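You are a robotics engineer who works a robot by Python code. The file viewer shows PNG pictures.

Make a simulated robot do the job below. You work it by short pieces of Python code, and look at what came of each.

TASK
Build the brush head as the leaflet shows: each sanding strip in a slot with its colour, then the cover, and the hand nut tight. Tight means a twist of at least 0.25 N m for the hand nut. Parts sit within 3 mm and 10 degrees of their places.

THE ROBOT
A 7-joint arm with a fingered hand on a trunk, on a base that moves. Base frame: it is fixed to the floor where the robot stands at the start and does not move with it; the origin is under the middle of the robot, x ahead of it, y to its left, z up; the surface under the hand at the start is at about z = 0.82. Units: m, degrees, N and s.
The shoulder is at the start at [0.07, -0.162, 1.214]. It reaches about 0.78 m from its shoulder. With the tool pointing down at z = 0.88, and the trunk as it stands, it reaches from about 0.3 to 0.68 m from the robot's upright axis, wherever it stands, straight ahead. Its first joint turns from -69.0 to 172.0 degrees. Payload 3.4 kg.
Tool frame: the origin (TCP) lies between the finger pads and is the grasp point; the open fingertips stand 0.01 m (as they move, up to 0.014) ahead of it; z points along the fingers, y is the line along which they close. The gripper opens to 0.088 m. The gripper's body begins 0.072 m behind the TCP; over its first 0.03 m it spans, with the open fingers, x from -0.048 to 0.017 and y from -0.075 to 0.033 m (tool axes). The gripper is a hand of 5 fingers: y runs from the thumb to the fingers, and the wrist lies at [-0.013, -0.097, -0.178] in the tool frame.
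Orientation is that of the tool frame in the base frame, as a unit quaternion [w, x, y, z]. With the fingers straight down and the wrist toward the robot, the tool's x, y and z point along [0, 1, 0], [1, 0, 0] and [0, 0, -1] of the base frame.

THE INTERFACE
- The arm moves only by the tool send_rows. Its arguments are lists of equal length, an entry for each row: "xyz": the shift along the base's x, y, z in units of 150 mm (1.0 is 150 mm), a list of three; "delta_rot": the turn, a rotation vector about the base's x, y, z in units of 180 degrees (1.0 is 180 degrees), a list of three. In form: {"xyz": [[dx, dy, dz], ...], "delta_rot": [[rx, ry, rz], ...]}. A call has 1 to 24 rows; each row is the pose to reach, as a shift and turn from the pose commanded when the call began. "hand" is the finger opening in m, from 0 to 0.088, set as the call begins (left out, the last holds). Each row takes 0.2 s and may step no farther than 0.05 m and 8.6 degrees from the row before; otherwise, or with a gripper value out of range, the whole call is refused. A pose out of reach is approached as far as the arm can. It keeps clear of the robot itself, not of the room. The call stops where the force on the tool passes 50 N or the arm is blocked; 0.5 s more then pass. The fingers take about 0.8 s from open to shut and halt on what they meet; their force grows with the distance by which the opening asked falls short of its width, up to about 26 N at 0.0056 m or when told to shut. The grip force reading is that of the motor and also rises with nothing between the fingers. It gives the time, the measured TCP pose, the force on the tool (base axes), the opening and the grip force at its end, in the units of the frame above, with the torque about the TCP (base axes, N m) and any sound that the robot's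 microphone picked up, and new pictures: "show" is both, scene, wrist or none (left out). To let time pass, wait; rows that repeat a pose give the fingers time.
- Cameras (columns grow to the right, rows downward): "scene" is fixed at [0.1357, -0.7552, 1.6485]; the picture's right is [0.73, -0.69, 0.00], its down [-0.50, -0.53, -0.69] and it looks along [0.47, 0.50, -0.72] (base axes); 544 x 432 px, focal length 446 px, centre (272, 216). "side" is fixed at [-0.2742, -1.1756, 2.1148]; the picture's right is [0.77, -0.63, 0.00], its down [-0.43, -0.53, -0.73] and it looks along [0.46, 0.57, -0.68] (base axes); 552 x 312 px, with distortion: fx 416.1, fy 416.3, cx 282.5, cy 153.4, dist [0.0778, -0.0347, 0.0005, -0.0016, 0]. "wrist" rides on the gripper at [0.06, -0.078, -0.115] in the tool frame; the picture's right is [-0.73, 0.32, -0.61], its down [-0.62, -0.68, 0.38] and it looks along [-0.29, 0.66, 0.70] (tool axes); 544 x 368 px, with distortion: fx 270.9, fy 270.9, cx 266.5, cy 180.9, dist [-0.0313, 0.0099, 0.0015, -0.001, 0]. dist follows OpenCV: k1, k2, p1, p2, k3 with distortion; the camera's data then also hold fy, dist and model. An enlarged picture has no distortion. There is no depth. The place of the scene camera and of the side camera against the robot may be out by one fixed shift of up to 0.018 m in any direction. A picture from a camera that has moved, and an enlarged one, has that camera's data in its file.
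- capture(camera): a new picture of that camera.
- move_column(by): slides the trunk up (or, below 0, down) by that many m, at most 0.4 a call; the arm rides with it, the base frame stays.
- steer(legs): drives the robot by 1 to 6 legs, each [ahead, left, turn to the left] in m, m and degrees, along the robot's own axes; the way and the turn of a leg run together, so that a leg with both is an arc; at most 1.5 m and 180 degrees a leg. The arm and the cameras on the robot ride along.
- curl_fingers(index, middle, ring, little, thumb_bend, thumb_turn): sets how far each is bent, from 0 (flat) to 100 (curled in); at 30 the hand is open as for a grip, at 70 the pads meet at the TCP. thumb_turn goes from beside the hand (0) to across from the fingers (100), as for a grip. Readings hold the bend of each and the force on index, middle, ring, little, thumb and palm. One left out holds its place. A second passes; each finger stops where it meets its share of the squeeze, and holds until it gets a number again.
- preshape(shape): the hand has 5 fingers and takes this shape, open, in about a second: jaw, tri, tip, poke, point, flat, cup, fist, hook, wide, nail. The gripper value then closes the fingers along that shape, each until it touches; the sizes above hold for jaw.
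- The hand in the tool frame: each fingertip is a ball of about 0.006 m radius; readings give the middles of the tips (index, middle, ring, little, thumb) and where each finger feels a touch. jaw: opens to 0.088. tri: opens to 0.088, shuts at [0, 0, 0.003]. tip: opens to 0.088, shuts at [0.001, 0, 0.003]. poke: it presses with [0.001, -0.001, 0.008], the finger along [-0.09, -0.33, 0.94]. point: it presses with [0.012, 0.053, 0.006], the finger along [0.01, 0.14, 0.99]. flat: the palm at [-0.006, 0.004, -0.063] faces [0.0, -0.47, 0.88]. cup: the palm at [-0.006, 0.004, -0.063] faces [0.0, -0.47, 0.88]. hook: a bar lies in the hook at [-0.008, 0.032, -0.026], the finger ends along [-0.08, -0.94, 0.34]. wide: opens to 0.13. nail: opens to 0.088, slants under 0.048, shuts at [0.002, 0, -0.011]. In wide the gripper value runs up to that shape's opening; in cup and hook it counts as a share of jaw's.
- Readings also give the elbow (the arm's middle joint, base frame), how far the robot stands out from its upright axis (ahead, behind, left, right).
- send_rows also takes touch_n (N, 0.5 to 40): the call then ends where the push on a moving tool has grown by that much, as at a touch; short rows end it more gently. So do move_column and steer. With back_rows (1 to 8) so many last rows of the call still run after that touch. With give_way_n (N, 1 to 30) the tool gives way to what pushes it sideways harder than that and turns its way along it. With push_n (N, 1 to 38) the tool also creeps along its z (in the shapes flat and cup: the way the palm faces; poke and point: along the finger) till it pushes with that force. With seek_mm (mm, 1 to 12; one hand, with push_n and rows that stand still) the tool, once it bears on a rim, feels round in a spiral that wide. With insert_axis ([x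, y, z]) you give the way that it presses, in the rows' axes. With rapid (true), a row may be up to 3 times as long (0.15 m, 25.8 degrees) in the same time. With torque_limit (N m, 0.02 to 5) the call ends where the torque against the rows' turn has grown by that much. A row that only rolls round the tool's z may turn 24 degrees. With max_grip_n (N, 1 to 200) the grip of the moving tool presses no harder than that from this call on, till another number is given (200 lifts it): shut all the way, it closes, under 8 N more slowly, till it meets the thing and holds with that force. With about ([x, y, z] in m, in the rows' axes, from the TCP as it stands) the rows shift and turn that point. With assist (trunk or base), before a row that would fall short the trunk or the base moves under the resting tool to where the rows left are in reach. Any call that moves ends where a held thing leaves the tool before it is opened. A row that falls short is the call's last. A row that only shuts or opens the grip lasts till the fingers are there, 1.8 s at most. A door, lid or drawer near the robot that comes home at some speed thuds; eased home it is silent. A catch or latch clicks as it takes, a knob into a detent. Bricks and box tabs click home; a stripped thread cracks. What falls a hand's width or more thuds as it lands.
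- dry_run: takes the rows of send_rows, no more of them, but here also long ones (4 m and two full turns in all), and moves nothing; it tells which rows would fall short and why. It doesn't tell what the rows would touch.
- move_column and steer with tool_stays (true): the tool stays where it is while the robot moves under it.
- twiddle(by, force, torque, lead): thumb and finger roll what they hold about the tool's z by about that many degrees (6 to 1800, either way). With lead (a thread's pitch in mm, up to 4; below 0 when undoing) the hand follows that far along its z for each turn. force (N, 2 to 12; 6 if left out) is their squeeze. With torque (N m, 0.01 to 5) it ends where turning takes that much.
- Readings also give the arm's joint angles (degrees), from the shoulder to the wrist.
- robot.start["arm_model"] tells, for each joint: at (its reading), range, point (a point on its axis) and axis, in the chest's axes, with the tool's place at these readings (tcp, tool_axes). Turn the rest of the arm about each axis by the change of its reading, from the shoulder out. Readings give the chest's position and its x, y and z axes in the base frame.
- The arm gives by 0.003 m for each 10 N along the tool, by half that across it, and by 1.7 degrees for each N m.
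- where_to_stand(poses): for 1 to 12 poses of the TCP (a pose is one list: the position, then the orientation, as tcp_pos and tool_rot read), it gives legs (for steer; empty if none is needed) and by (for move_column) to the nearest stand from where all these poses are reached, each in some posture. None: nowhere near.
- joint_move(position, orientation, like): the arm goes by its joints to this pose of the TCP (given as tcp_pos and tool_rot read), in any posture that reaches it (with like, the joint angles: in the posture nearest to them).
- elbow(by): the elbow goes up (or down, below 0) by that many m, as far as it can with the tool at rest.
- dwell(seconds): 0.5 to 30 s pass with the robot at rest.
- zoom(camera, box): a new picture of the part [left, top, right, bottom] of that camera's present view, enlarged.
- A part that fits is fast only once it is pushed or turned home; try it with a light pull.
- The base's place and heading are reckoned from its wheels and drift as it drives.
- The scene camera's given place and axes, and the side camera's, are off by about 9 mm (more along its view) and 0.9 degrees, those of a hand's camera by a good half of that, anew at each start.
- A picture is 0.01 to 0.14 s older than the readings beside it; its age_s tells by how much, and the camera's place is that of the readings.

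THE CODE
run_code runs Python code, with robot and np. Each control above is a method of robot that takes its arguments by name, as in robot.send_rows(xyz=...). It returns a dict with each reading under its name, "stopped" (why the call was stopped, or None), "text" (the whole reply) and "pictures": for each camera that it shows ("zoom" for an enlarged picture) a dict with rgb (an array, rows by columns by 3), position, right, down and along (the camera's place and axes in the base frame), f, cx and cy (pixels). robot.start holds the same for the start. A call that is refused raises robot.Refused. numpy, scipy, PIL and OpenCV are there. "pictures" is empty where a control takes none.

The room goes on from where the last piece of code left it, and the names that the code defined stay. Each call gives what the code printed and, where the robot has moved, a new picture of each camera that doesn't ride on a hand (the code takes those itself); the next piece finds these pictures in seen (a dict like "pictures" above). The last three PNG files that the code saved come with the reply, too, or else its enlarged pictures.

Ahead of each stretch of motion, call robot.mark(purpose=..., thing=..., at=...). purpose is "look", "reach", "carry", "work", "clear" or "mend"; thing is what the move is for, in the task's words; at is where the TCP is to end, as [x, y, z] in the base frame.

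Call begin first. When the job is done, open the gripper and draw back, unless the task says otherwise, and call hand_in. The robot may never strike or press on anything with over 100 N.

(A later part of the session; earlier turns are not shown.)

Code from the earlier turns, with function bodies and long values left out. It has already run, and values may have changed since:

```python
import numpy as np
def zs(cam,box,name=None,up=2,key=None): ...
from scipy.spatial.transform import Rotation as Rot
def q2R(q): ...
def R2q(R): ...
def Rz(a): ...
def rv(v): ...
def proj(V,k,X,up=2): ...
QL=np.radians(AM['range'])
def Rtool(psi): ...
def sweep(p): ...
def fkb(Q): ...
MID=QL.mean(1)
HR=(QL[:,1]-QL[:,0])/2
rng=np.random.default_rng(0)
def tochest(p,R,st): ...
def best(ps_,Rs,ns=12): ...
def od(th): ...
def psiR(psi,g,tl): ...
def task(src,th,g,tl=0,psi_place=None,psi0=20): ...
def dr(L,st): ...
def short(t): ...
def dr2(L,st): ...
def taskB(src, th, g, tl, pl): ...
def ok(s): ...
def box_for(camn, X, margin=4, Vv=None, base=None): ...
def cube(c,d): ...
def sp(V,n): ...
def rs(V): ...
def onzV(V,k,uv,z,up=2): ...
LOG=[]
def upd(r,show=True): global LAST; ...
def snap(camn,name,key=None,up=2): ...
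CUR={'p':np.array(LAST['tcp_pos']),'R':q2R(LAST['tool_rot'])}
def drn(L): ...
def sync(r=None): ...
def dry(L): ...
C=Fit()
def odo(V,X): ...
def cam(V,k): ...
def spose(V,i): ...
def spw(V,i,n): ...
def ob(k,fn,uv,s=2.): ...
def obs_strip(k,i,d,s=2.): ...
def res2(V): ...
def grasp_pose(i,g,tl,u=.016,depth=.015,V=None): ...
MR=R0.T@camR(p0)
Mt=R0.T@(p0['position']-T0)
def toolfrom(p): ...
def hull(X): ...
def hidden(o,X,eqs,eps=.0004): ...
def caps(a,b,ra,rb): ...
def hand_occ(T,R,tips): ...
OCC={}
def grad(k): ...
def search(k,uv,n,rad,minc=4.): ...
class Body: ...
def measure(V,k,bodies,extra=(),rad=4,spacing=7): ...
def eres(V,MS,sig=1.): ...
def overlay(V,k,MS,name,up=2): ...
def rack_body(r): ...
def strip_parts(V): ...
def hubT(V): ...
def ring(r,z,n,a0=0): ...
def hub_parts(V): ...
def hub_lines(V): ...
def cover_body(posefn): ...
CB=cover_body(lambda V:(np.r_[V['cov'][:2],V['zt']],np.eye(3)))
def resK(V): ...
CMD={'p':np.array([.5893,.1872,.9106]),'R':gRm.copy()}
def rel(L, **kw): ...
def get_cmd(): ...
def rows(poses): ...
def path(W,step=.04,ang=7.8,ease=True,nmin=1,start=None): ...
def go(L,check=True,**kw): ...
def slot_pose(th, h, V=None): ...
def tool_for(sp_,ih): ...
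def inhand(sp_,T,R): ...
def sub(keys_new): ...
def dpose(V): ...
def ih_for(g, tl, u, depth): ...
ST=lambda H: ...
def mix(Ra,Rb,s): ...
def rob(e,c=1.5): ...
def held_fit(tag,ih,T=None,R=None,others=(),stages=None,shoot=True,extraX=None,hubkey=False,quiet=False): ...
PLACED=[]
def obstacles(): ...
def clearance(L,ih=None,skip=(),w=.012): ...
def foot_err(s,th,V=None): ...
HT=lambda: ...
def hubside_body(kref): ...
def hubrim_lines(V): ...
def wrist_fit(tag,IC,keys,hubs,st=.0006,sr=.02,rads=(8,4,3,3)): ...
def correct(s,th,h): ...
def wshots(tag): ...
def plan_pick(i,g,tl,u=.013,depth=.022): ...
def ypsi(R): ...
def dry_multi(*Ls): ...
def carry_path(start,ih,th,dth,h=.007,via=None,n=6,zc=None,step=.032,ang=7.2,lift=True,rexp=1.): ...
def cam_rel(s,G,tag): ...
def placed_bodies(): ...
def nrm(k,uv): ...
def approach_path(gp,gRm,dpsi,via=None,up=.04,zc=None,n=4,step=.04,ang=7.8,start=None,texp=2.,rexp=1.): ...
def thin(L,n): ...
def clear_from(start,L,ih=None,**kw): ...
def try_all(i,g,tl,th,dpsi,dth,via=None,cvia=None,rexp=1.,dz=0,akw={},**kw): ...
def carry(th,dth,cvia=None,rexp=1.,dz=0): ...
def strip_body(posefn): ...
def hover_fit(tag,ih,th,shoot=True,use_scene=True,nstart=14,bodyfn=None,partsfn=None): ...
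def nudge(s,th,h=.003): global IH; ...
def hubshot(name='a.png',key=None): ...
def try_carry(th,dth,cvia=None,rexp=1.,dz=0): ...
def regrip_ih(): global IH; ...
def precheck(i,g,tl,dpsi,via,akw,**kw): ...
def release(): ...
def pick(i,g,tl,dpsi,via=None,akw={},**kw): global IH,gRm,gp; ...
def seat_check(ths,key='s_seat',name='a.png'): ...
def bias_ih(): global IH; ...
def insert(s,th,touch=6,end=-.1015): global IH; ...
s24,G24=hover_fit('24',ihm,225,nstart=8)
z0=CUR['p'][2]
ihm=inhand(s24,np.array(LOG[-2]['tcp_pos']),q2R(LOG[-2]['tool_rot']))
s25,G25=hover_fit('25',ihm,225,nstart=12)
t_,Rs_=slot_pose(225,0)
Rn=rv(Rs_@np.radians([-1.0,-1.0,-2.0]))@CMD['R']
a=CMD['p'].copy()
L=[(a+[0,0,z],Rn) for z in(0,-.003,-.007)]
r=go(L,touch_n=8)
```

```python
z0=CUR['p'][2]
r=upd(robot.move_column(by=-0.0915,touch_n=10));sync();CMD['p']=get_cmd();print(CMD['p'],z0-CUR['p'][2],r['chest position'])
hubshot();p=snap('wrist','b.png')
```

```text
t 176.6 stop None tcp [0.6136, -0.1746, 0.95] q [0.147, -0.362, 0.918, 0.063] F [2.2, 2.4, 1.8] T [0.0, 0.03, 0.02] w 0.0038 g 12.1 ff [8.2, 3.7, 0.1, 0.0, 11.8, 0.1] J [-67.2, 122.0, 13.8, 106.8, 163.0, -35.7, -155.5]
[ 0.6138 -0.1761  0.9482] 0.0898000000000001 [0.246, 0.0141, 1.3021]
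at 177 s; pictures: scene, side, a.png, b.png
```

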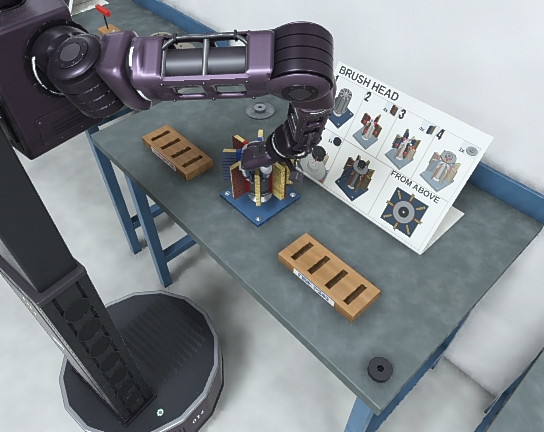

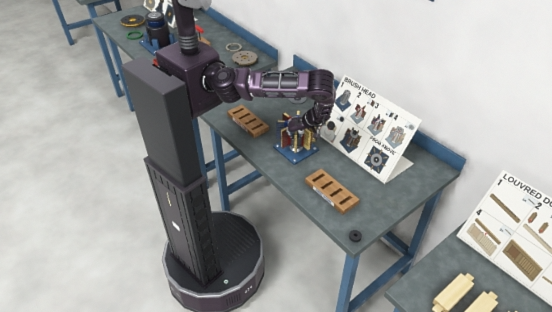

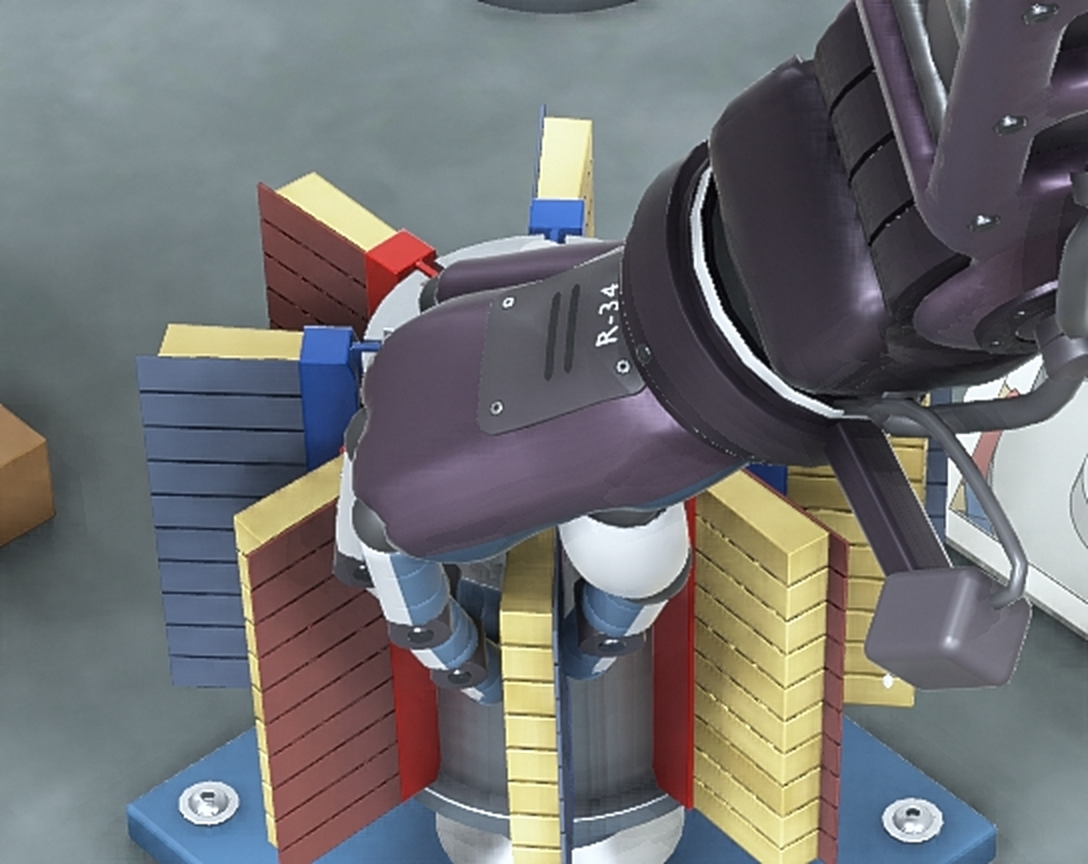

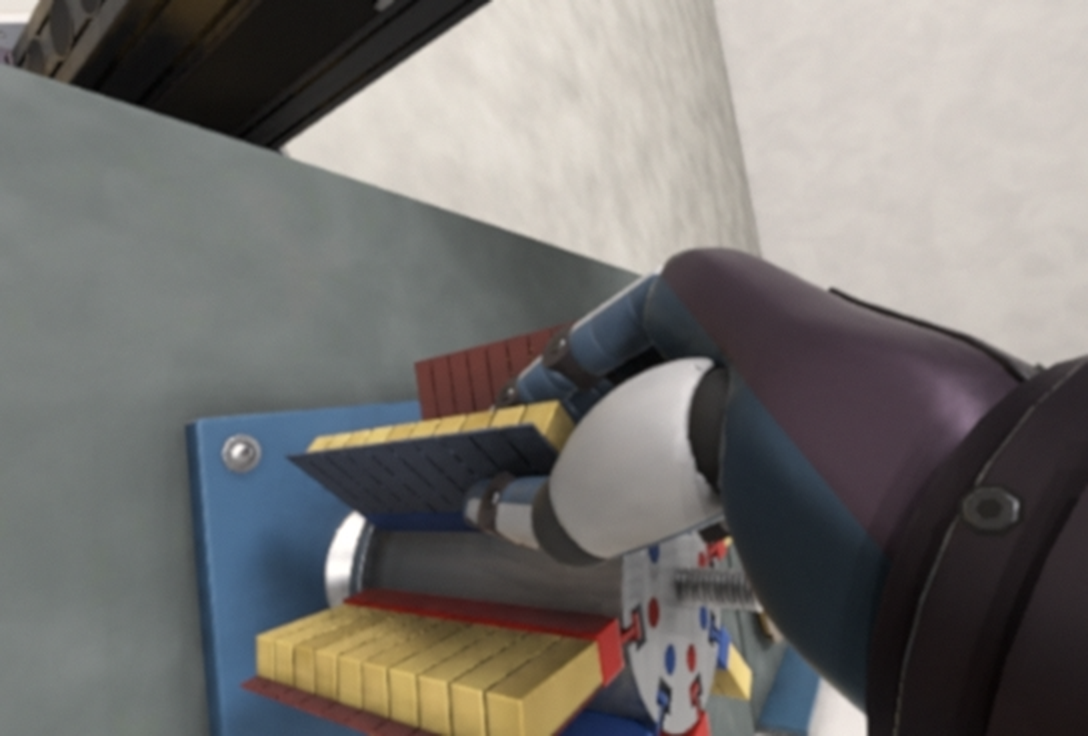

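```python
PLACED.append(225);zt=C.v['zt'][0];COV=np.r_[C.v['cov'][:2],zt];NUT=np.r_[C.v['nut'][:2],zt];HC=hubT(C.v)[0];print(COV,NUT,HC,C.v['covd'],C.v['nut'])
psis=np.arange(-90,151,15)
print(' '*16,' '.join(f'{a:4d}' for a in psis))
for nm,p,Hs in(('cover',COV+[0,0,.015],(1.05,1.1,1.15)),('cov hover',HC+[0,0,.055],(1.2,1.3,1.38,1.44)),('nut',NUT+[0,0,.011],(1.25,1.3,1.35)),('nut on',HC+[0,0,.028],(1.3,1.38,1.44))):
    for H in Hs:
        L=[tochest(p,Rtool(a),(.246,.015,8.,H)) for a in psis];Q,m=best(np.array([l[0] for l in L]),np.array([l[1] for l in L]),24)
        print(f'{nm:10s} {H:5.2f}',' '.join(f'{a:4.0f}' for a in m))
a=CMD['p'].copy();Ra=CMD['R'].copy()
print([dry([(a+[0,0,z],Ra) for z in zz]) for zz in((.012,.03),(.012,.03,.06),(.012,.03,.06,.1))])
```

```text
[0.9172 0.1602 0.8211] [ 0.5237 -0.6327  0.8211] [ 0.6631 -0.1292  0.9764] [0.046  0.019  0.0063 0.0048] [ 0.5237 -0.6327  0.0137  0.023   0.0282]
                  -90  -75  -60  -45  -30  -15    0   15   30   45   60   75   90  105  120  135  150
cover       1.05  -99  -99  -99  -99  -99  -99   17   22   23   22  -99  -99  -99  -99  -99  -99  -99
cover       1.10  -99  -99  -99  -99  -99  -99   14   20   22   18  -99  -99  -99  -99  -99  -99  -99
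cover       1.15  -99  -99  -99  -99  -99  -99  -99   14   15  -99  -99  -99  -99  -99  -99  -99  -99
cov hover   1.20    0    1    2    2    1   -1   -1    1    5   10   15   22   24   23   16    6    6
cov hover   1.30    2    1    1    1    0    3    3    5    8   13   19   25   30   26   21   14    9
cov hover   1.38    3    2    1   -0   -0    3   10   13   17   21   26   32   29   34   27   20   14
cov hover   1.44    4    3    2    2    4    4   16   23   26   30   35   37   35   36   30   24   17
nut         1.25   48   44   28   37   53   34   17  -99  -99  -99  -99  -99  -99  -99  -99  -99  -99
nut         1.30   39   46   30   38   40   13  -99  -99  -99  -99  -99  -99  -99  -99  -99  -99  -99
nut         1.35   39   41   38   28  -99  -99  -99  -99  -99  -99  -99  -99  -99  -99  -99  -99  -99
nut on      1.30    2    2    1    0   -0    2    5    7   10   15   21   27   33   27   23   16   10
nut on      1.38    4    3    1    0    0    4   14   17   20   25   30   36   32   32   29   22   15
nut on      1.44    5    4    2    5    7    9   18   28   30   35   40   32   43   36   31   24   18
['OK', 'OK', 'OK']
at 177 s; pictures: scene, side
```

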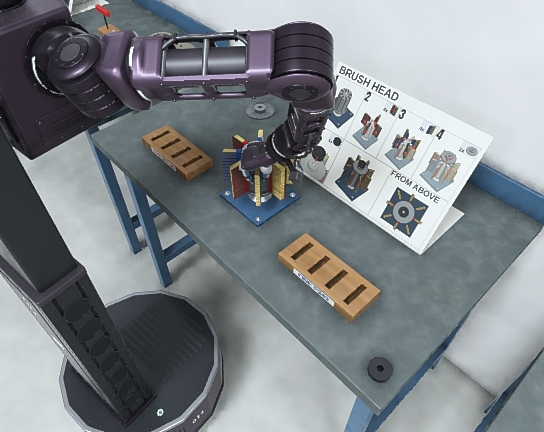

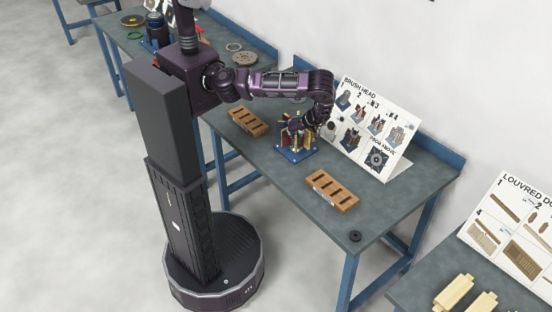

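```python
a=CMD['p'].copy();Ra=CMD['R'].copy()
def swing(start,end,dpsi,vias,step=.04,ang=7.8,ease=True):
    a,Ra=start;b,Rb=end;dR=(Rz(np.radians(dpsi))@Ra).T@Rb
    pts=[a]+[np.array(v[:3],float) for v in vias]+[b];ss=[v[3] for v in vias]+[1]
    return path([(p,Rz(np.radians(dpsi*s))@Ra@mix(np.eye(3),dR,s)) for p,s in zip(pts[1:],ss)],start=start,step=step,ang=ang,ease=ease)
Lup=[(a+[0,0,z],Ra) for z in(.012,.035,.065)]
for dH in(.2,.23):
  for vias in([(.61,-.14,1.06,.15),(.65,0,1.1,.55)],[(.58,-.17,1.06,.3),(.6,-.05,1.1,.7)],[(.66,-.1,1.08,.1),(.74,.02,1.1,.4)]):
    L=swing(Lup[-1],(COV+[0,0,.045+dH],Rtool(25)),-110,vias)
    print('column',dH,len(L),dry(thin(Lup+L,22)+[(COV+[0,0,.012+dH],Rtool(25))]))
B0=np.array([.2424,.0135,0])
for turn in(30,42):
  Ri=Rz(np.radians(-turn));pc=B0+Ri@(COV-B0)
  for vias in([(.61,-.16,1.06,.15),(.72,-.15,1.08,.55)],[(.60,-.2,1.06,.3),(.72,-.2,1.08,.7)]):
    L=swing(Lup[-1],(pc+[0,0,.1],Rtool(40-turn)),-95-turn,vias)
    print('turn',turn,pc,len(L),dry(thin(Lup+L,22)+[(pc+[0,0,.012],Rtool(40-turn))]))
```

```text
column 0.2 17 r11,12,13,14,15,16,17,18,19,20,21:j2,5:6.0
column 0.2 21 r10,11,12,13,14,15,16,17,18,19,20,21,22,23:j4:4.0
column 0.2 17 r13,14,15,16,17,18,19,20,21:j1,2:6.0
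column 0.23 17 r11,12,13,14,15,16,17,18,19,20,21:j2,5:6.0
column 0.23 21 r10,11,12,13,14,15,16,17,18,19,20,21,22,23:j4:3.0
column 0.23 17 r13,14,15,16,17,18,19,20,21:j1,2:6.0
turn 30 [ 0.9001 -0.1969  0.8211] 18 r19,20,21,22:j1,2:5.0
turn 30 [ 0.9001 -0.1969  0.8211] 19 r20,21,22,23:j1,2:3.0
turn 42 [ 0.842  -0.329   0.8211] 19 r20,21,22,23:j1:1.0
turn 42 [ 0.842  -0.329   0.8211] 20 r21,22,23:j1:5.0
at 177 s; pictures: scene, side
```

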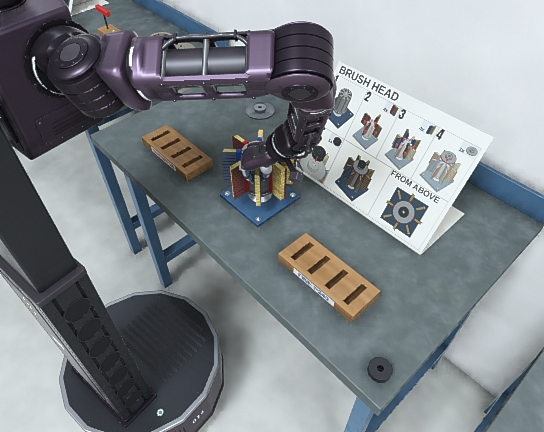

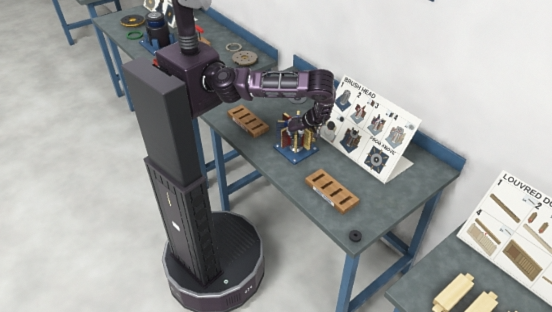

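```python
CHP=np.array(LAST['chest position']);CHR=np.array(LAST['chest axes']).T
def fkw(Q):
    t,R,ps,ax=fkb(np.atleast_2d(Q));return CHP+t@CHR.T,CHR@R,CHP+ps@CHR.T
qn=np.radians(LAST['joint angles']);t,R,ps=fkw(qn);print(t,CUR['p'],ps[0,3],LAST['elbow'])
def ik_all(p,R,n=300):
    Q=MID+HR*rng.uniform(-.9,.9,(n,7));Qs=Q.copy()
    pc,Rc=CHR.T@(p-CHP),CHR.T@R
    for k in range(60):
        t,Rk,ps,ax=fkb(Q);e=np.c_[pc-t,0.3*Rot.from_matrix(Rc@Rk.transpose(0,2,1)).as_rotvec()]
        J=np.concatenate([np.cross(ax,t[:,None]-ps),0.3*ax],2).transpose(0,2,1);dq=np.einsum('nij,nj->ni',J.transpose(0,2,1)@np.linalg.inv(J@J.transpose(0,2,1)+2e-5*np.eye(6)),e)
        Q=np.clip(Q+dq*np.minimum(1,.35/np.maximum(np.abs(dq).max(1,keepdims=True),1e-9)),QL[:,0]+.05,QL[:,1]-.05)
    return Q[np.linalg.norm(e,axis=1)<5e-4]
def ik_near(p,R,q):
    Q=q[None].copy();pc,Rc=CHR.T@(p-CHP),CHR.T@R
    for k in range(60):
        t,Rk,ps,ax=fkb(Q);e=np.c_[pc-t,0.3*Rot.from_matrix(Rc@Rk.transpose(0,2,1)).as_rotvec()]
        J=np.concatenate([np.cross(ax,t[:,None]-ps),0.3*ax],2).transpose(0,2,1);Q=np.clip(Q+.5*np.einsum('nij,nj->ni',J.transpose(0,2,1)@np.linalg.inv(J@J.transpose(0,2,1)+2e-5*np.eye(6)),e),QL[:,0]-.04,QL[:,1]+.04)
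    return Q[0]
p_s=a+[0,0,.12];q_s=ik_near(p_s,Ra,qn);print(np.degrees(q_s).round())
for pe,psi in((COV+[0,0,.27],25),(np.array([.80,.08,1.10]),40)):
    Qe=ik_all(pe,Rtool(psi));out=[]
    for q in Qe:
        s=np.linspace(0,1,25)[:,None];t,R,ps=fkw(q_s+(q-q_s)*s);d=(pe-p_s)/np.linalg.norm(pe-p_s);dev=np.linalg.norm(np.cross(t-p_s,d),axis=1).max()
        out.append((dev,t[:,2].min(),np.degrees(np.arccos(-R[:,2,2])).max(),np.degrees(q).round(),ps[-1,3],ps[:,3,2].min()))
    out.sort(key=lambda x:x[0]);print(pe,len(out))
    for o in out[:40:5]: print('dev %.2f zmin %.2f tilt %.0f'%o[:3],o[3],'elbow',o[4].round(2),round(o[5],2))
```

```text
[[ 0.6137 -0.1757  0.9493]] [ 0.6136 -0.1746  0.95  ] [ 0.5383 -0.3677  1.3418] [0.5375, -0.3645, 1.3456]
[ -34.  123.   -2.  117.  162.  -46. -144.]
code85:25: RuntimeWarning: invalid value encountered in arccos
  out.append((dev,t[:,2].min(),np.degrees(np.arccos(-R[:,2,2])).max(),np.degrees(q).round(),ps[-1,3],ps[:,3,2].min()))
[0.9172 0.1602 1.0911] 93
dev 0.19 zmin 0.89 tilt nan [  90.    0. -100.   40.   79.  -50.   30.] elbow [ 0.64 -0.07  1.29] 1.14
dev 0.19 zmin 0.89 tilt nan [ 88.   0. -94.  40.  75. -52.  29.] elbow [ 0.64 -0.07  1.29] 1.14
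dev 0.20 zmin 0.90 tilt nan [ 85.   0. -85.  40.  67. -55.  28.] elbow [ 0.64 -0.07  1.28] 1.14
dev 0.20 zmin 0.90 tilt nan [ 83.   0. -80.  40.  62. -57.  27.] elbow [ 0.64 -0.07  1.27] 1.14
dev 0.20 zmin 0.90 tilt nan [ 81.  -0. -75.  40.  58. -59.  26.] elbow [ 0.64 -0.06  1.26] 1.13
dev 0.20 zmin 0.91 tilt nan [ 80.  -1. -70.  40.  53. -61.  24.] elbow [ 0.63 -0.06  1.26] 1.13
dev 0.20 zmin 0.87 tilt nan [  99.   -4. -131.   40.  112.  -38.   28.] elbow [ 0.63 -0.05  1.33] 1.14
dev 0.21 zmin 0.91 tilt nan [ 77.  -2. -59.  40.  44. -64.  21.] elbow [ 0.63 -0.06  1.24] 1.12
[0.8  0.08 1.1 ] 92
dev 0.09 zmin 0.99 tilt nan [ 93.  31. -99.  97.  67. -52.  43.] elbow [ 0.63 -0.23  1.31] 1.2
dev 0.09 zmin 0.99 tilt nan [  97.   31. -104.   97.   69.  -49.   45.] elbow [ 0.63 -0.23  1.33] 1.21
dev 0.09 zmin 0.99 tilt nan [ 88.  32. -92.  97.  65. -57.  41.] elbow [ 0.63 -0.23  1.29] 1.2
dev 0.09 zmin 0.99 tilt nan [ 104.   28. -115.   97.   72.  -42.   48.] elbow [ 0.63 -0.22  1.36] 1.21
dev 0.09 zmin 0.98 tilt nan [ 108.   27. -120.   97.   74.  -38.   50.] elbow [ 0.63 -0.21  1.37] 1.21
dev 0.10 zmin 0.99 tilt nan [ 69.  28. -64.  97.  54. -74.  30.] elbow [ 0.62 -0.22  1.21] 1.16
dev 0.10 zmin 0.98 tilt nan [ 65.  26. -58.  97.  52. -78.  27.] elbow [ 0.62 -0.21  1.19] 1.15
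dev 0.10 zmin 0.98 tilt nan [ 65.  26. -58.  97.  52. -78.  27.] elbow [ 0.62 -0.21  1.19] 1.15
at 177 s; pictures: none, as the robot has not moved
```

```python
def trace(p,R,q,sign=-1,n=400):
    pc,Rc=CHR.T@(p-CHP),CHR.T@R;q=q.copy();out=[];prev=None
    for k in range(n):
        t,Rk,ps,ax=fkb(q[None]);e=np.r_[pc-t[0],0.3*Rot.from_matrix(Rc@Rk[0].T).as_rotvec()]
        J=np.c_[np.cross(ax[0],t[0]-ps[0]),0.3*ax[0]].T;v=np.linalg.svd(J)[2][-1]
        if prev is None:
            dz=(fkb((q+1e-3*v)[None])[2][0,3,2]-ps[0,3,2]);v=v*np.sign(dz)*sign
        elif v@prev<0: v=-v
        prev=v;q=q+np.linalg.pinv(J)@e+.02*v;el=CHP+CHR@ps[0,3]
        out.append((np.degrees(q),el,np.degrees(np.minimum(q-QL[:,0],QL[:,1]-q)).min()))
        if out[-1][2]<-3: break
    return out
for p,psi in((a+[0,0,.08],None),(np.array([.66,-.10,1.06]),100),(np.array([.70,-.05,1.06]),70)):
    R=Ra if psi is None else Rtool(psi);q=qn
    for s in np.linspace(0,1,8)[1:]: q=ik_near(a+(p-a)*s+[0,0,.05*np.sin(np.pi*s)],mix(Ra,R,s),q)
    tr=trace(p,R,q);print(p,psi)
    for o in tr[::max(1,len(tr)//7)]+[tr[-1]]: print('  ',o[0].round(),o[1].round(2),round(o[2]))
```

```text
[ 0.6138 -0.1761  1.0282] None
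   [ -45.  122.    3.  114.  161.  -42. -147.] [ 0.51 -0.37  1.4 ] 3
   [ -45.  118.    6.  114.  154.  -44. -141.] [ 0.5  -0.38  1.39] 10
   [ -47.  115.   11.  114.  148.  -46. -135.] [ 0.49 -0.39  1.37] 16
   [ -49.  111.   16.  114.  143.  -48. -130.] [ 0.48 -0.4   1.36] 17
   [ -52.  108.   22.  114.  138.  -51. -126.] [ 0.48 -0.41  1.35] 14
   [ -57.  105.   29.  114.  134.  -53. -123.] [ 0.47 -0.41  1.33] 9
   [ -62.  103.   36.  114.  132.  -55. -121.] [ 0.46 -0.42  1.32] 4
   [ -68.  101.   44.  114.  129.  -57. -119.] [ 0.46 -0.42  1.31] -2
   [ -69.  101.   44.  114.  129.  -57. -119.] [ 0.46 -0.42  1.31] -3
[ 0.66 -0.1   1.06] 100
   [-50. 135.  17. 113. 166. -31. -99.] [ 0.55 -0.32  1.42] -2
   [-51. 132.  20. 113. 159. -32. -93.] [ 0.55 -0.33  1.42] 5
   [-53. 130.  23. 113. 153. -33. -88.] [ 0.55 -0.34  1.41] 11
   [-55. 127.  27. 113. 148. -35. -83.] [ 0.55 -0.34  1.4 ] 11
   [-57. 125.  31. 113. 142. -37. -78.] [ 0.54 -0.35  1.39] 9
   [-60. 123.  36. 113. 137. -39. -74.] [ 0.54 -0.36  1.37] 6
   [-63. 120.  41. 113. 133. -41. -71.] [ 0.54 -0.37  1.36] 3
   [-67. 118.  47. 113. 129. -44. -67.] [ 0.53 -0.37  1.35] -1
   [-69. 118.  49. 113. 127. -44. -66.] [ 0.53 -0.37  1.34] -3
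[ 0.7  -0.05  1.06] 70
   [-52. 143.  19. 117. 165.  -5. -68.] [ 0.57 -0.28  1.44] -1
   [-52. 142.  20. 117. 154.  -6. -57.] [ 0.57 -0.29  1.43] 5
   [-53. 141.  22. 117. 142.  -7. -46.] [ 0.57 -0.29  1.43] 6
   [-54. 139.  24. 117. 131.  -8. -35.] [ 0.57 -0.3   1.42] 8
   [-55. 137.  26. 117. 119. -10. -25.] [ 0.57 -0.31  1.42] 10
   [-58. 134.  31. 117. 109. -14. -16.] [ 0.57 -0.32  1.4 ] 8
   [-63. 129.  40. 117. 100. -21. -10.] [ 0.56 -0.33  1.38] 3
   [-69. 125.  49. 117.  95. -27.  -8.] [ 0.56 -0.35  1.35] -3
at 177 s; pictures: none, as the robot has not moved
```

```python
def jpath(q0,q1,n=25):
    t,R,ps=fkw(q0+(q1-q0)*np.linspace(0,1,n)[:,None]);return t,R,ps
p_s=a+[0,0,.11]
q_s=np.array([o[0] for o in trace(p_s,Ra,ik_near(p_s,Ra,qn),n=25)])[-1];q_s=np.radians(q_s);print(p_s,np.degrees(q_s).round())
for pe,psi in((np.array([.72,0,1.12]),60),(np.array([.72,0,1.18]),60),(np.array([.76,.04,1.16]),50),(np.array([.80,.08,1.2]),45),(np.array([.70,-.05,1.14]),75)):
    Qe=ik_all(pe,Rtool(psi));out=[]
    for q in Qe:
        if q[0]<.5: continue
        t,R,ps=jpath(q_s,q);d=(pe-p_s)/np.linalg.norm(pe-p_s);dev=np.linalg.norm(np.cross(t-p_s,d),axis=1).max()
        out.append((t[:,2].min(),dev,np.degrees(np.arccos(np.clip(-R[:,2,2],-1,1))).max(),np.degrees(q).round(),t[t[:,2].argmin()],q))
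    out.sort(key=lambda x:-x[0]);print(pe,psi)
    for o in out[:30:10]:
        t,R,ps=jpath(q_s,o[5]);print('  zmin %.3f dev %.2f tilt %.0f'%o[:3],o[3],o[4].round(2),clear_from((t[0],R[0]),list(zip(t,R)),w=.03))
```

```text
[ 0.6138 -0.1761  1.0582] [ -39.  112.   10.  116.  145.  -51. -129.]
[0.72 0.   1.12] 60
  zmin 1.051 dev 0.21 tilt 121 [  71.   50.  -67.  117. -105.   67. -167.] [ 0.67 -0.22  1.05] {}
  zmin 1.040 dev 0.03 tilt 18 [ 81.  52. -80. 117.  78. -59.  14.] [ 0.64 -0.18  1.04] {'hand-stud': (24, 12)}
  zmin 1.039 dev 0.03 tilt 18 [ 63.  47. -55. 117.  73. -74.  10.] [ 0.63 -0.17  1.04] {'hand-stud': (22, 13)}
[0.72 0.   1.18] 60
  zmin 1.058 dev 0.03 tilt 18 [ 73.  47. -56. 116.  80. -78.  13.] [ 0.61 -0.18  1.06] {}
  zmin 1.058 dev 0.03 tilt 18 [ 84.  50. -71. 116.  84. -69.  14.] [ 0.61 -0.18  1.06] {}
  zmin 1.058 dev 0.04 tilt 18 [ 123.   48. -121.  116.   99.  -40.   13.] [ 0.61 -0.18  1.06] {}
[0.76 0.04 1.16] 50
  zmin 1.052 dev 0.23 tilt 130 [  73.   38.  -60.  108. -111.   78. -158.] [ 0.65 -0.2   1.05] {}
  zmin 1.052 dev 0.22 tilt 126 [  85.   41.  -76.  108. -106.   68. -154.] [ 0.65 -0.2   1.05] {}
  zmin 1.039 dev 0.05 tilt 18 [ 87.  41. -79. 108.  75. -66.  26.] [ 0.65 -0.18  1.04] {'hand-stud': (23, 14)}
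[0.8  0.08 1.2 ] 45
  zmin 1.052 dev 0.25 tilt 134 [  84.   28.  -66.   94. -110.   78. -155.] [ 0.65 -0.2   1.05] {}
  zmin 1.052 dev 0.25 tilt 134 [  84.   28.  -66.   94. -110.   78. -155.] [ 0.65 -0.2   1.05] {}
  zmin 1.052 dev 0.24 tilt 130 [  96.   31.  -84.   94. -101.   66. -152.] [ 0.68 -0.23  1.05] {}
[ 0.7  -0.05  1.14] 75
  zmin 1.058 dev 0.03 tilt 18 [ 72.  59. -64. 116.  94. -68. -13.] [ 0.61 -0.18  1.06] {}
  zmin 1.058 dev 0.03 tilt 18 [ 58.  54. -45. 116.  89. -78. -12.] [ 0.61 -0.18  1.06] {}
  zmin 1.058 dev 0.03 tilt 18 [ 58.  54. -45. 116.  89. -78. -12.] [ 0.61 -0.18  1.06] {}
at 177 s; pictures: none, as the robot has not moved
```

```python
r=release()
a=CMD['p'].copy()
r=go([(a+[0,0,z],Ra) for z in(.012,.035,.065,.095,.11)])
robot.mark(purpose='reach',thing='cover',at=(COV+[0,0,.015]).tolist())
pe=np.array([.72,0,1.145]);Re=Rtool(60)
r=upd(robot.joint_move(position=pe.tolist(),orientation=R2q(Re),like=[95,51,-95,117,85,-52,15]));sync();print(r['text'])
CMD['R']=Re.copy();CMD['p']=get_cmd();print(CMD['p'])
seat_check(PLACED)
```

```text
t 178.8 stop None tcp [0.6149, -0.1772, 0.9472] q [0.147, -0.362, 0.918, 0.063] F [-0.5, 0.8, 0.1] T [-0.02, -0.01, -0.02] w 0.027 g 0.1 ff [0.0, 0.0, 0.0, 0.0, 0.1, 0.0] J [-67.3, 122.0, 13.8, 106.8, 162.9, -35.7, -155.5]
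t 180.2 stop None tcp [0.6127, -0.1764, 1.059] q [0.147, -0.362, 0.918, 0.063] F [0.5, -0.5, -0.9] T [-0.02, 0.01, 0.02] w 0.027 g 0.1 ff [0.0, 0.0, 0.0, 0.0, 0.1, 0.0] J [-37.9, 110.7, 10.0, 117.2, 143.1, -51.1, -127.4]
t 184.4 stop None tcp [0.7187, -0.001, 1.1453] q [-0.003, 0.258, 0.966, 0.001] F [0.2, 0.5, 0.8] T [0.0, -0.01, 0.0] w 0.027 g 0.0 ff [0.0, 0.0, 0.1, 0.0, 0.0, 0.1] J [88.5, 52.5, -87.4, 117.1, 81.0, -55.7, 15.0]
time_s: 184.4
tcp_pos: [0.7187, -0.001, 1.1453]
tool_rot: [-0.003, 0.258, 0.966, 0.001]
contact_force: [0.2, 0.5, 0.8]
wrist_torque: [0.0, -0.01, 0.0]
gripper_width: 0.027
grip_force: 0.0
shape: tri
bend: [57.0, 57.0, 95.0, 96.0, 57.0, 100.0]
finger forces: [0.0, 0.0, 0.1, 0.0, 0.0, 0.1]
fingertips: [[0.0075, 0.0196, 0.0042], [-0.0072, 0.0199, 0.0034], [-0.0212, -0.0062, -0.0469], [-0.03, -0.0074, -0.0523], [0.0006, -0.0212, 0.003]]
joint angles: [88.5, 52.5, -87.4, 117.1, 81.0, -55.7, 15.0]
elbow: [0.5764, -0.3312, 1.3186]
trunk travel left (down, up): [-0.786, 0.154]
robot x, y, heading: [0.2424, 0.0135, 7.8]
stands out: [0.522, 0.261, 0.261, 0.454]
chest position: [0.2462, 0.0146, 1.3188]
chest axes: [[0.9902, 0.14, -0.0007], [-0.14, 0.9902, 0.0017], [0.0009, -0.0016, 1.0]]
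[0.7202 0.     1.1451]
180 radial,tang,up mm [ 0.3 -0.2 -0.7] yaw 0.8
90 radial,tang,up mm [ 0.2  0.3 -0.3] yaw 1.9
270 radial,tang,up mm [ 0.1  0.1 -1.2] yaw -0.4
0 radial,tang,up mm [-0.2  0.2 -0.6] yaw 2.7
315 radial,tang,up mm [ 0.9 -0.1 -0.7] yaw -1.0
45 radial,tang,up mm [ 0.  -0.  -0.1] yaw -0.6
135 radial,tang,up mm [ 0.6  0.1 -0. ] yaw -0.6
225 radial,tang,up mm [ 0.1 -1.6 -0.8] yaw 2.8
at 184 s; pictures: scene, side, a.png
```

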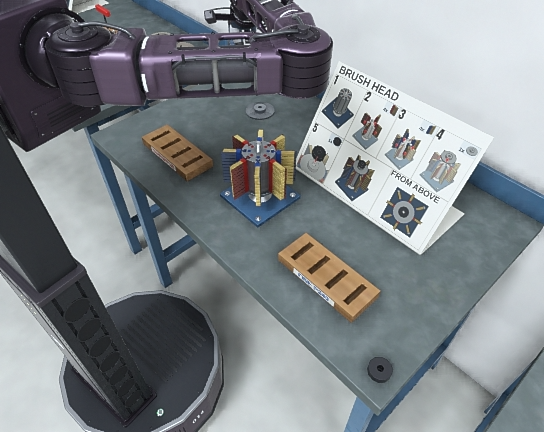

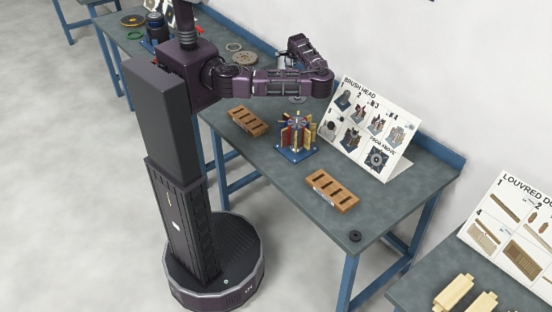

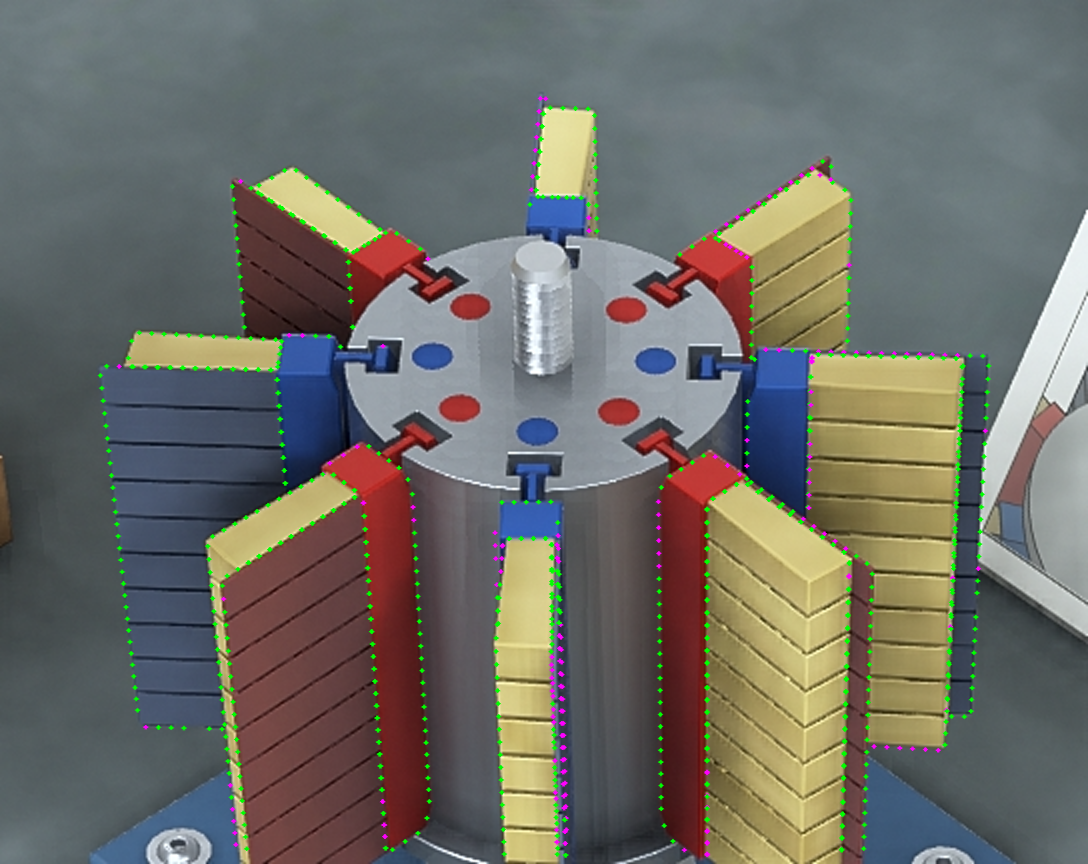

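```python
dH=.21;up=np.array([0,0,dH]);Rc=Rtool(25)
L=path([(np.array([.83,.09,1.125]),Rtool(38)),(COV+[0,0,.05]+up,Rc)])
print(dry(L+[(COV+[0,0,.012]+up,Rc)]),dry(L+[(COV+[0,0,.012]+up+Rz(.45)@[.008,0,0],Rc)]))
r=go(L,hand=.056);print(r['elbow'],r['chest position'],r['fingertips'])
CHP=np.array(LAST['chest position']);CHR=np.array(LAST['chest axes']).T
t,R,ps=fkw(np.radians(r['joint angles']));print(ps[0]-up)
seg=np.r_[np.linspace(ps[0,1],ps[0,3],15),np.linspace(ps[0,3],ps[0,5],15)]-up
for n,eq in obstacles().items(): print(n,round(((seg@eq[:,:3].T+eq[:,3]).max(1)).min()*1000),end='; ')
```

```text
OK OK
t 186.6 stop None tcp [0.9177, 0.1595, 1.0819] q [-0.002, 0.536, 0.844, 0.001] F [0.8, 0.4, 0.2] T [-0.01, 0.01, 0.0] w 0.0546 g 0.0 ff [0.0, 0.0, 0.0, 0.0, 0.1, 0.0] J [83.2, 0.9, -88.5, 40.8, 67.3, -52.2, 29.5]
[0.6378, -0.0665, 1.2821] [0.2468, 0.0157, 1.3169] [[0.0065, 0.0341, 0.0027], [-0.0066, 0.0342, 0.0033], [-0.0212, -0.0062, -0.0469], [-0.03, -0.0074, -0.0523], [-0.0004, -0.0351, 0.0035]]
[[ 0.3283 -0.0678  1.1068]
 [ 0.3376 -0.1337  1.1068]
 [ 0.429  -0.1222  1.0958]
 [ 0.6385 -0.0672  1.0708]
 [ 0.7152 -0.0244  1.0619]
 [ 0.8335  0.1074  1.0487]
 [ 0.8634  0.1215  1.0047]]
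pl180 94; pl90 85; pl270 108; pl0 95; pl315 111; pl45 83; pl135 91; pl225 94; hub 88; stud 62; rackR 202; rackB 232; leaf 155; table 228;
at 187 s; pictures: scene, side
```

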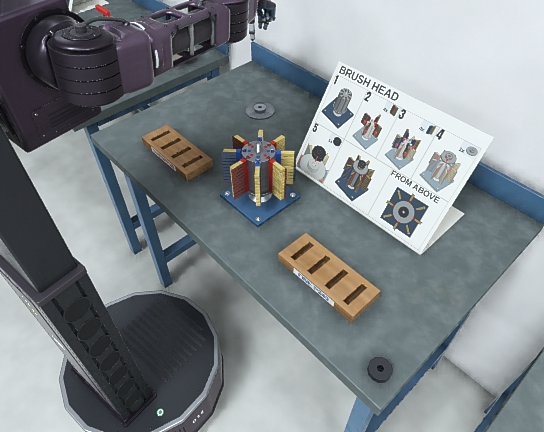

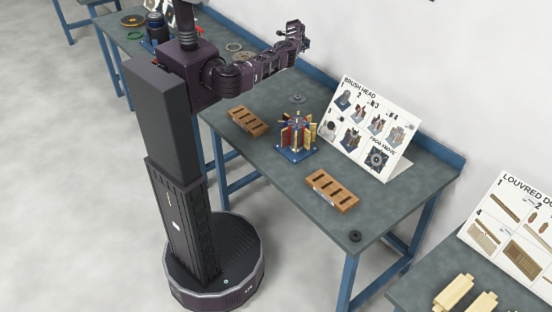

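```python
r=upd(robot.elbow(by=0.07));sync();print(r['elbow'],r['chest position'])
def armclear(shift=np.zeros(3)):
    global CHP,CHR
    CHP=np.array(LAST['chest position']);CHR=np.array(LAST['chest axes']).T
    t,R,ps=fkw(np.radians(LAST['joint angles']));seg=np.r_[np.linspace(ps[0,1],ps[0,3],15),np.linspace(ps[0,3],ps[0,5],15)]+shift
    st=HC+[0,0,.032];tops=np.array([HC+od(a)*rr for a in range(0,360,45) for rr in(.04,.065,.088)])
    return round(np.linalg.norm(seg-st,axis=1).min()*1000),round(np.linalg.norm(seg[:,None]-tops[None],axis=2).min()*1000)
c=armclear(-up);print('arm axis to stud, to strips (mm)',c,armclear(-up-[0,0,.035]))
assert min(c)>115
r=upd(robot.move_column(by=-dH));sync();CMD['p']=get_cmd();print(CMD['p'],r['elbow'],armclear())
Xc=np.concatenate(CB.parts(C.v))
zs('wrist',box_for('wrist',Xc,10,C.v),key='w30_c');OCC['w30_c']=hand_occ(CUR['p'],CUR['R'],LAST['fingertips'])
G=sub({'ew30':(np.zeros(6),[.002]*3+[.002]*3)})
for rad in(14,8,4,3):
    MS=measure(G.v,'w30_c',[CB],rad=rad,spacing=6);G.solve(lambda V:rob(eres(V,MS),max(1,rad/3))/2,keys=list(G.pr),loss='linear',nfev=8)
overlay(G.v,'w30_c',MS,'a.png');print(G.v['ew30'])
def true_tool(V,k):
    o,Rc_=cam(V,k);Rt=Rc_@rv(V['w_r']).T@MR.T;return o-Rt@(Mt+MR@V['w_t']),Rt
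print('true tcp',true_tool(G.v,'w30_c')[0],'read',CUR['p'],'cmd',CMD['p'],'cover',COV)
zs('scene',box_for('scene',np.r_[Xc,cube(CUR['p'],[.04,.04,.02])],3,C.v),'b.png',key='s_30');print(proj(C.v,'s_30',CUR['p']+np.array(LAST['fingertips'])@CUR['R'].T))
```

```text
t 187.9 stop None tcp [0.9169, 0.161, 1.0816] q [-0.002, 0.536, 0.844, 0.001] F [0.1, -0.3, -1.4] T [0.01, 0.0, 0.03] w 0.0546 g 0.1 ff [0.0, 0.0, 0.0, 0.0, 0.0, 0.1] J [89.7, -3.0, -121.0, 37.5, 96.2, -37.5, 31.0]
[0.6347, -0.0506, 1.3305] [0.2464, 0.0164, 1.3469]
arm axis to stud, to strips (mm) (140, 132) (114, 98)
t 191.7 stop None tcp [0.9154, 0.1606, 0.8722] q [-0.001, 0.536, 0.844, 0.001] F [-0.4, 0.6, -0.5] T [-0.04, 0.03, 0.03] w 0.0546 g 0.1 ff [0.1, 0.0, 0.0, 0.0, 0.0, 0.1] J [89.6, -3.0, -120.9, 37.7, 95.8, -37.5, 31.3]
[0.9163 0.1599 0.8721] [0.6348, -0.0495, 1.1212] (141, 133)
[0.0008 0.001  0.001  0.0004 0.0003 0.0001]
true tcp [0.9168 0.1614 0.8736] read [0.9154 0.1606 0.8722] cmd [0.9163 0.1599 0.8721] cover [0.9172 0.1602 0.8211]
[[594.966  261.0106]
 [670.301  281.4678]
 [651.3858 151.0603]
 [701.1294 135.8193]
 [459.0618 503.5986]]
at 192 s; pictures: scene, side, a.png, b.png
```

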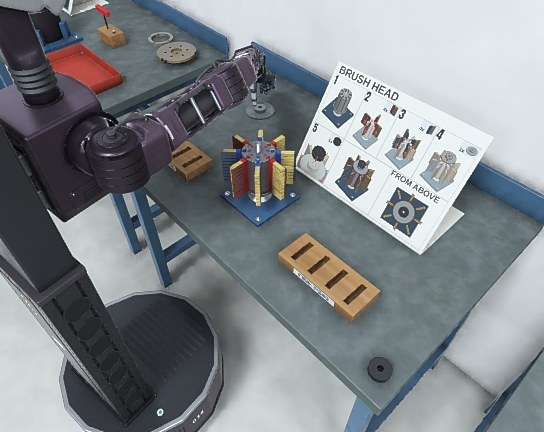

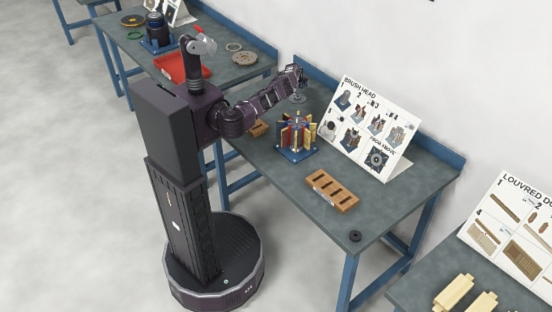

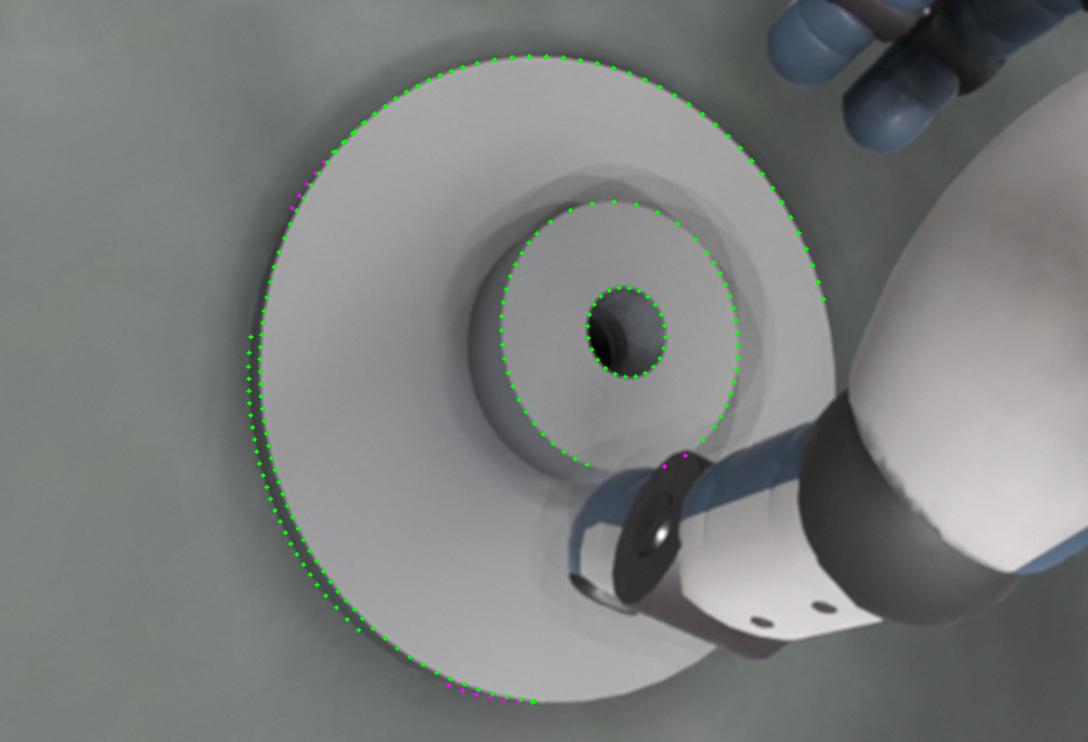

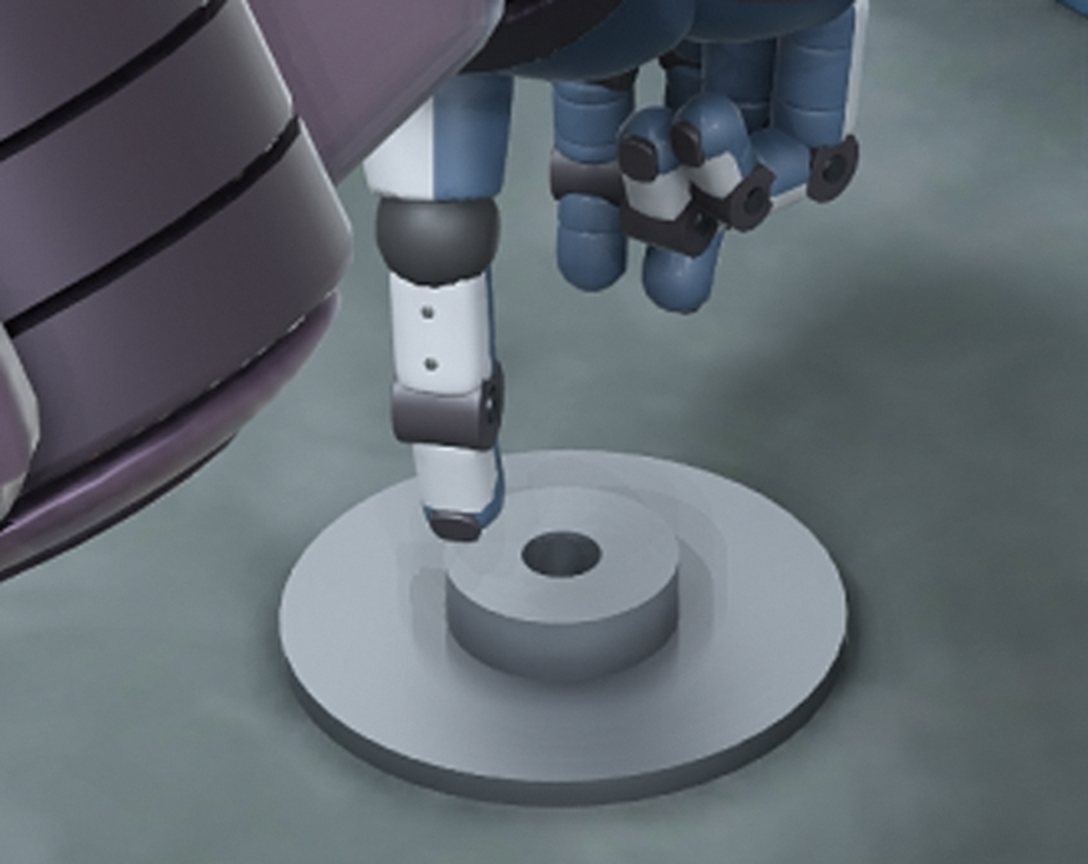

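```python
tt=true_tool(G.v,'w30_c')[0];off=CMD['p']-(tt+CUR['p'])/2;gpc=COV+[0,0,.0135]+off;print(off)
L=[(gpc+[0,0,z],Rc) for z in(.025,.012,.005,.002,0)]
r=go(L,touch_n=3,hand=.052);print(r['elbow'],armclear(),CUR['p']-COV)
r=go([(CMD['p'],CMD['R'])],hand=0.0,max_grip_n=16,check=False);print(r['text'])
zs('scene',box_for('scene',np.r_[Xc,cube(CUR['p'],[.04,.04,.02])],3,C.v),'b.png');zs('wrist',box_for('wrist',Xc,10,C.v),'a.png')
```

```text
[ 0.0002 -0.0011 -0.0008]
t 193.7 stop None tcp [0.9164, 0.1608, 0.8348] q [-0.001, 0.536, 0.844, 0.002] F [-0.4, 0.2, 1.9] T [0.0, -0.08, 0.03] w 0.0526 g 0.0 ff [0.0, 1.8, 0.0, 0.1, 0.0, 0.0] J [80.3, -4.8, -106.7, 28.6, 83.8, -38.9, 25.5]
[0.6249, -0.0428, 1.0803] (122, 97) [-0.0008  0.0006  0.0137]
t 194.4 stop None tcp [0.9164, 0.1604, 0.835] q [-0.002, 0.536, 0.844, 0.001] F [0.2, 0.3, 3.1] T [0.01, 0.01, 0.0] w 0.0397 g 0.1 ff [1.5, 0.0, 0.1, 0.0, 1.6, 0.0] J [80.3, -4.8, -106.7, 28.4, 83.9, -38.9, 25.3]
time_s: 194.4
tcp_pos: [0.9164, 0.1604, 0.835]
tool_rot: [-0.002, 0.536, 0.844, 0.001]
contact_force: [0.2, 0.3, 3.1]
mean force: [-0.16, -0.02, 2.72]
wrist_torque: [0.01, 0.01, 0.0]
gripper_width: 0.0397
grip_force: 0.1
shape: tri
bend: [52.0, 54.0, 95.0, 96.0, 50.0, 100.0]
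finger forces: [1.5, 0.0, 0.1, 0.0, 1.6, 0.0]
fingertips: [[0.0079, 0.0265, 0.0038], [-0.0072, 0.0238, 0.0029], [-0.0206, -0.0063, -0.0461], [-0.03, -0.0074, -0.0523], [-0.0005, -0.029, 0.0027]]
touch: [[0.0108, 0.0263, 0.0093], -, -, -, [0.0028, -0.0312, 0.0093]]
joint angles: [80.3, -4.8, -106.7, 28.4, 83.9, -38.9, 25.3]
elbow: [0.6249, -0.0428, 1.0803]
joints allow a turn about the tool's z of: [20.0, -10.0]
trunk travel left (down, up): [-0.623, 0.317]
robot x, y, heading: [0.2424, 0.0135, 7.8]
stands out: [0.741, 0.261, 0.261, 0.261]
chest position: [0.2465, 0.0165, 1.1404]
chest axes: [[0.9902, 0.1399, -0.0008], [-0.1399, 0.9902, 0.0007], [0.0009, -0.0006, 1.0]]
at 194 s; pictures: scene, side, b.png, a.png
```

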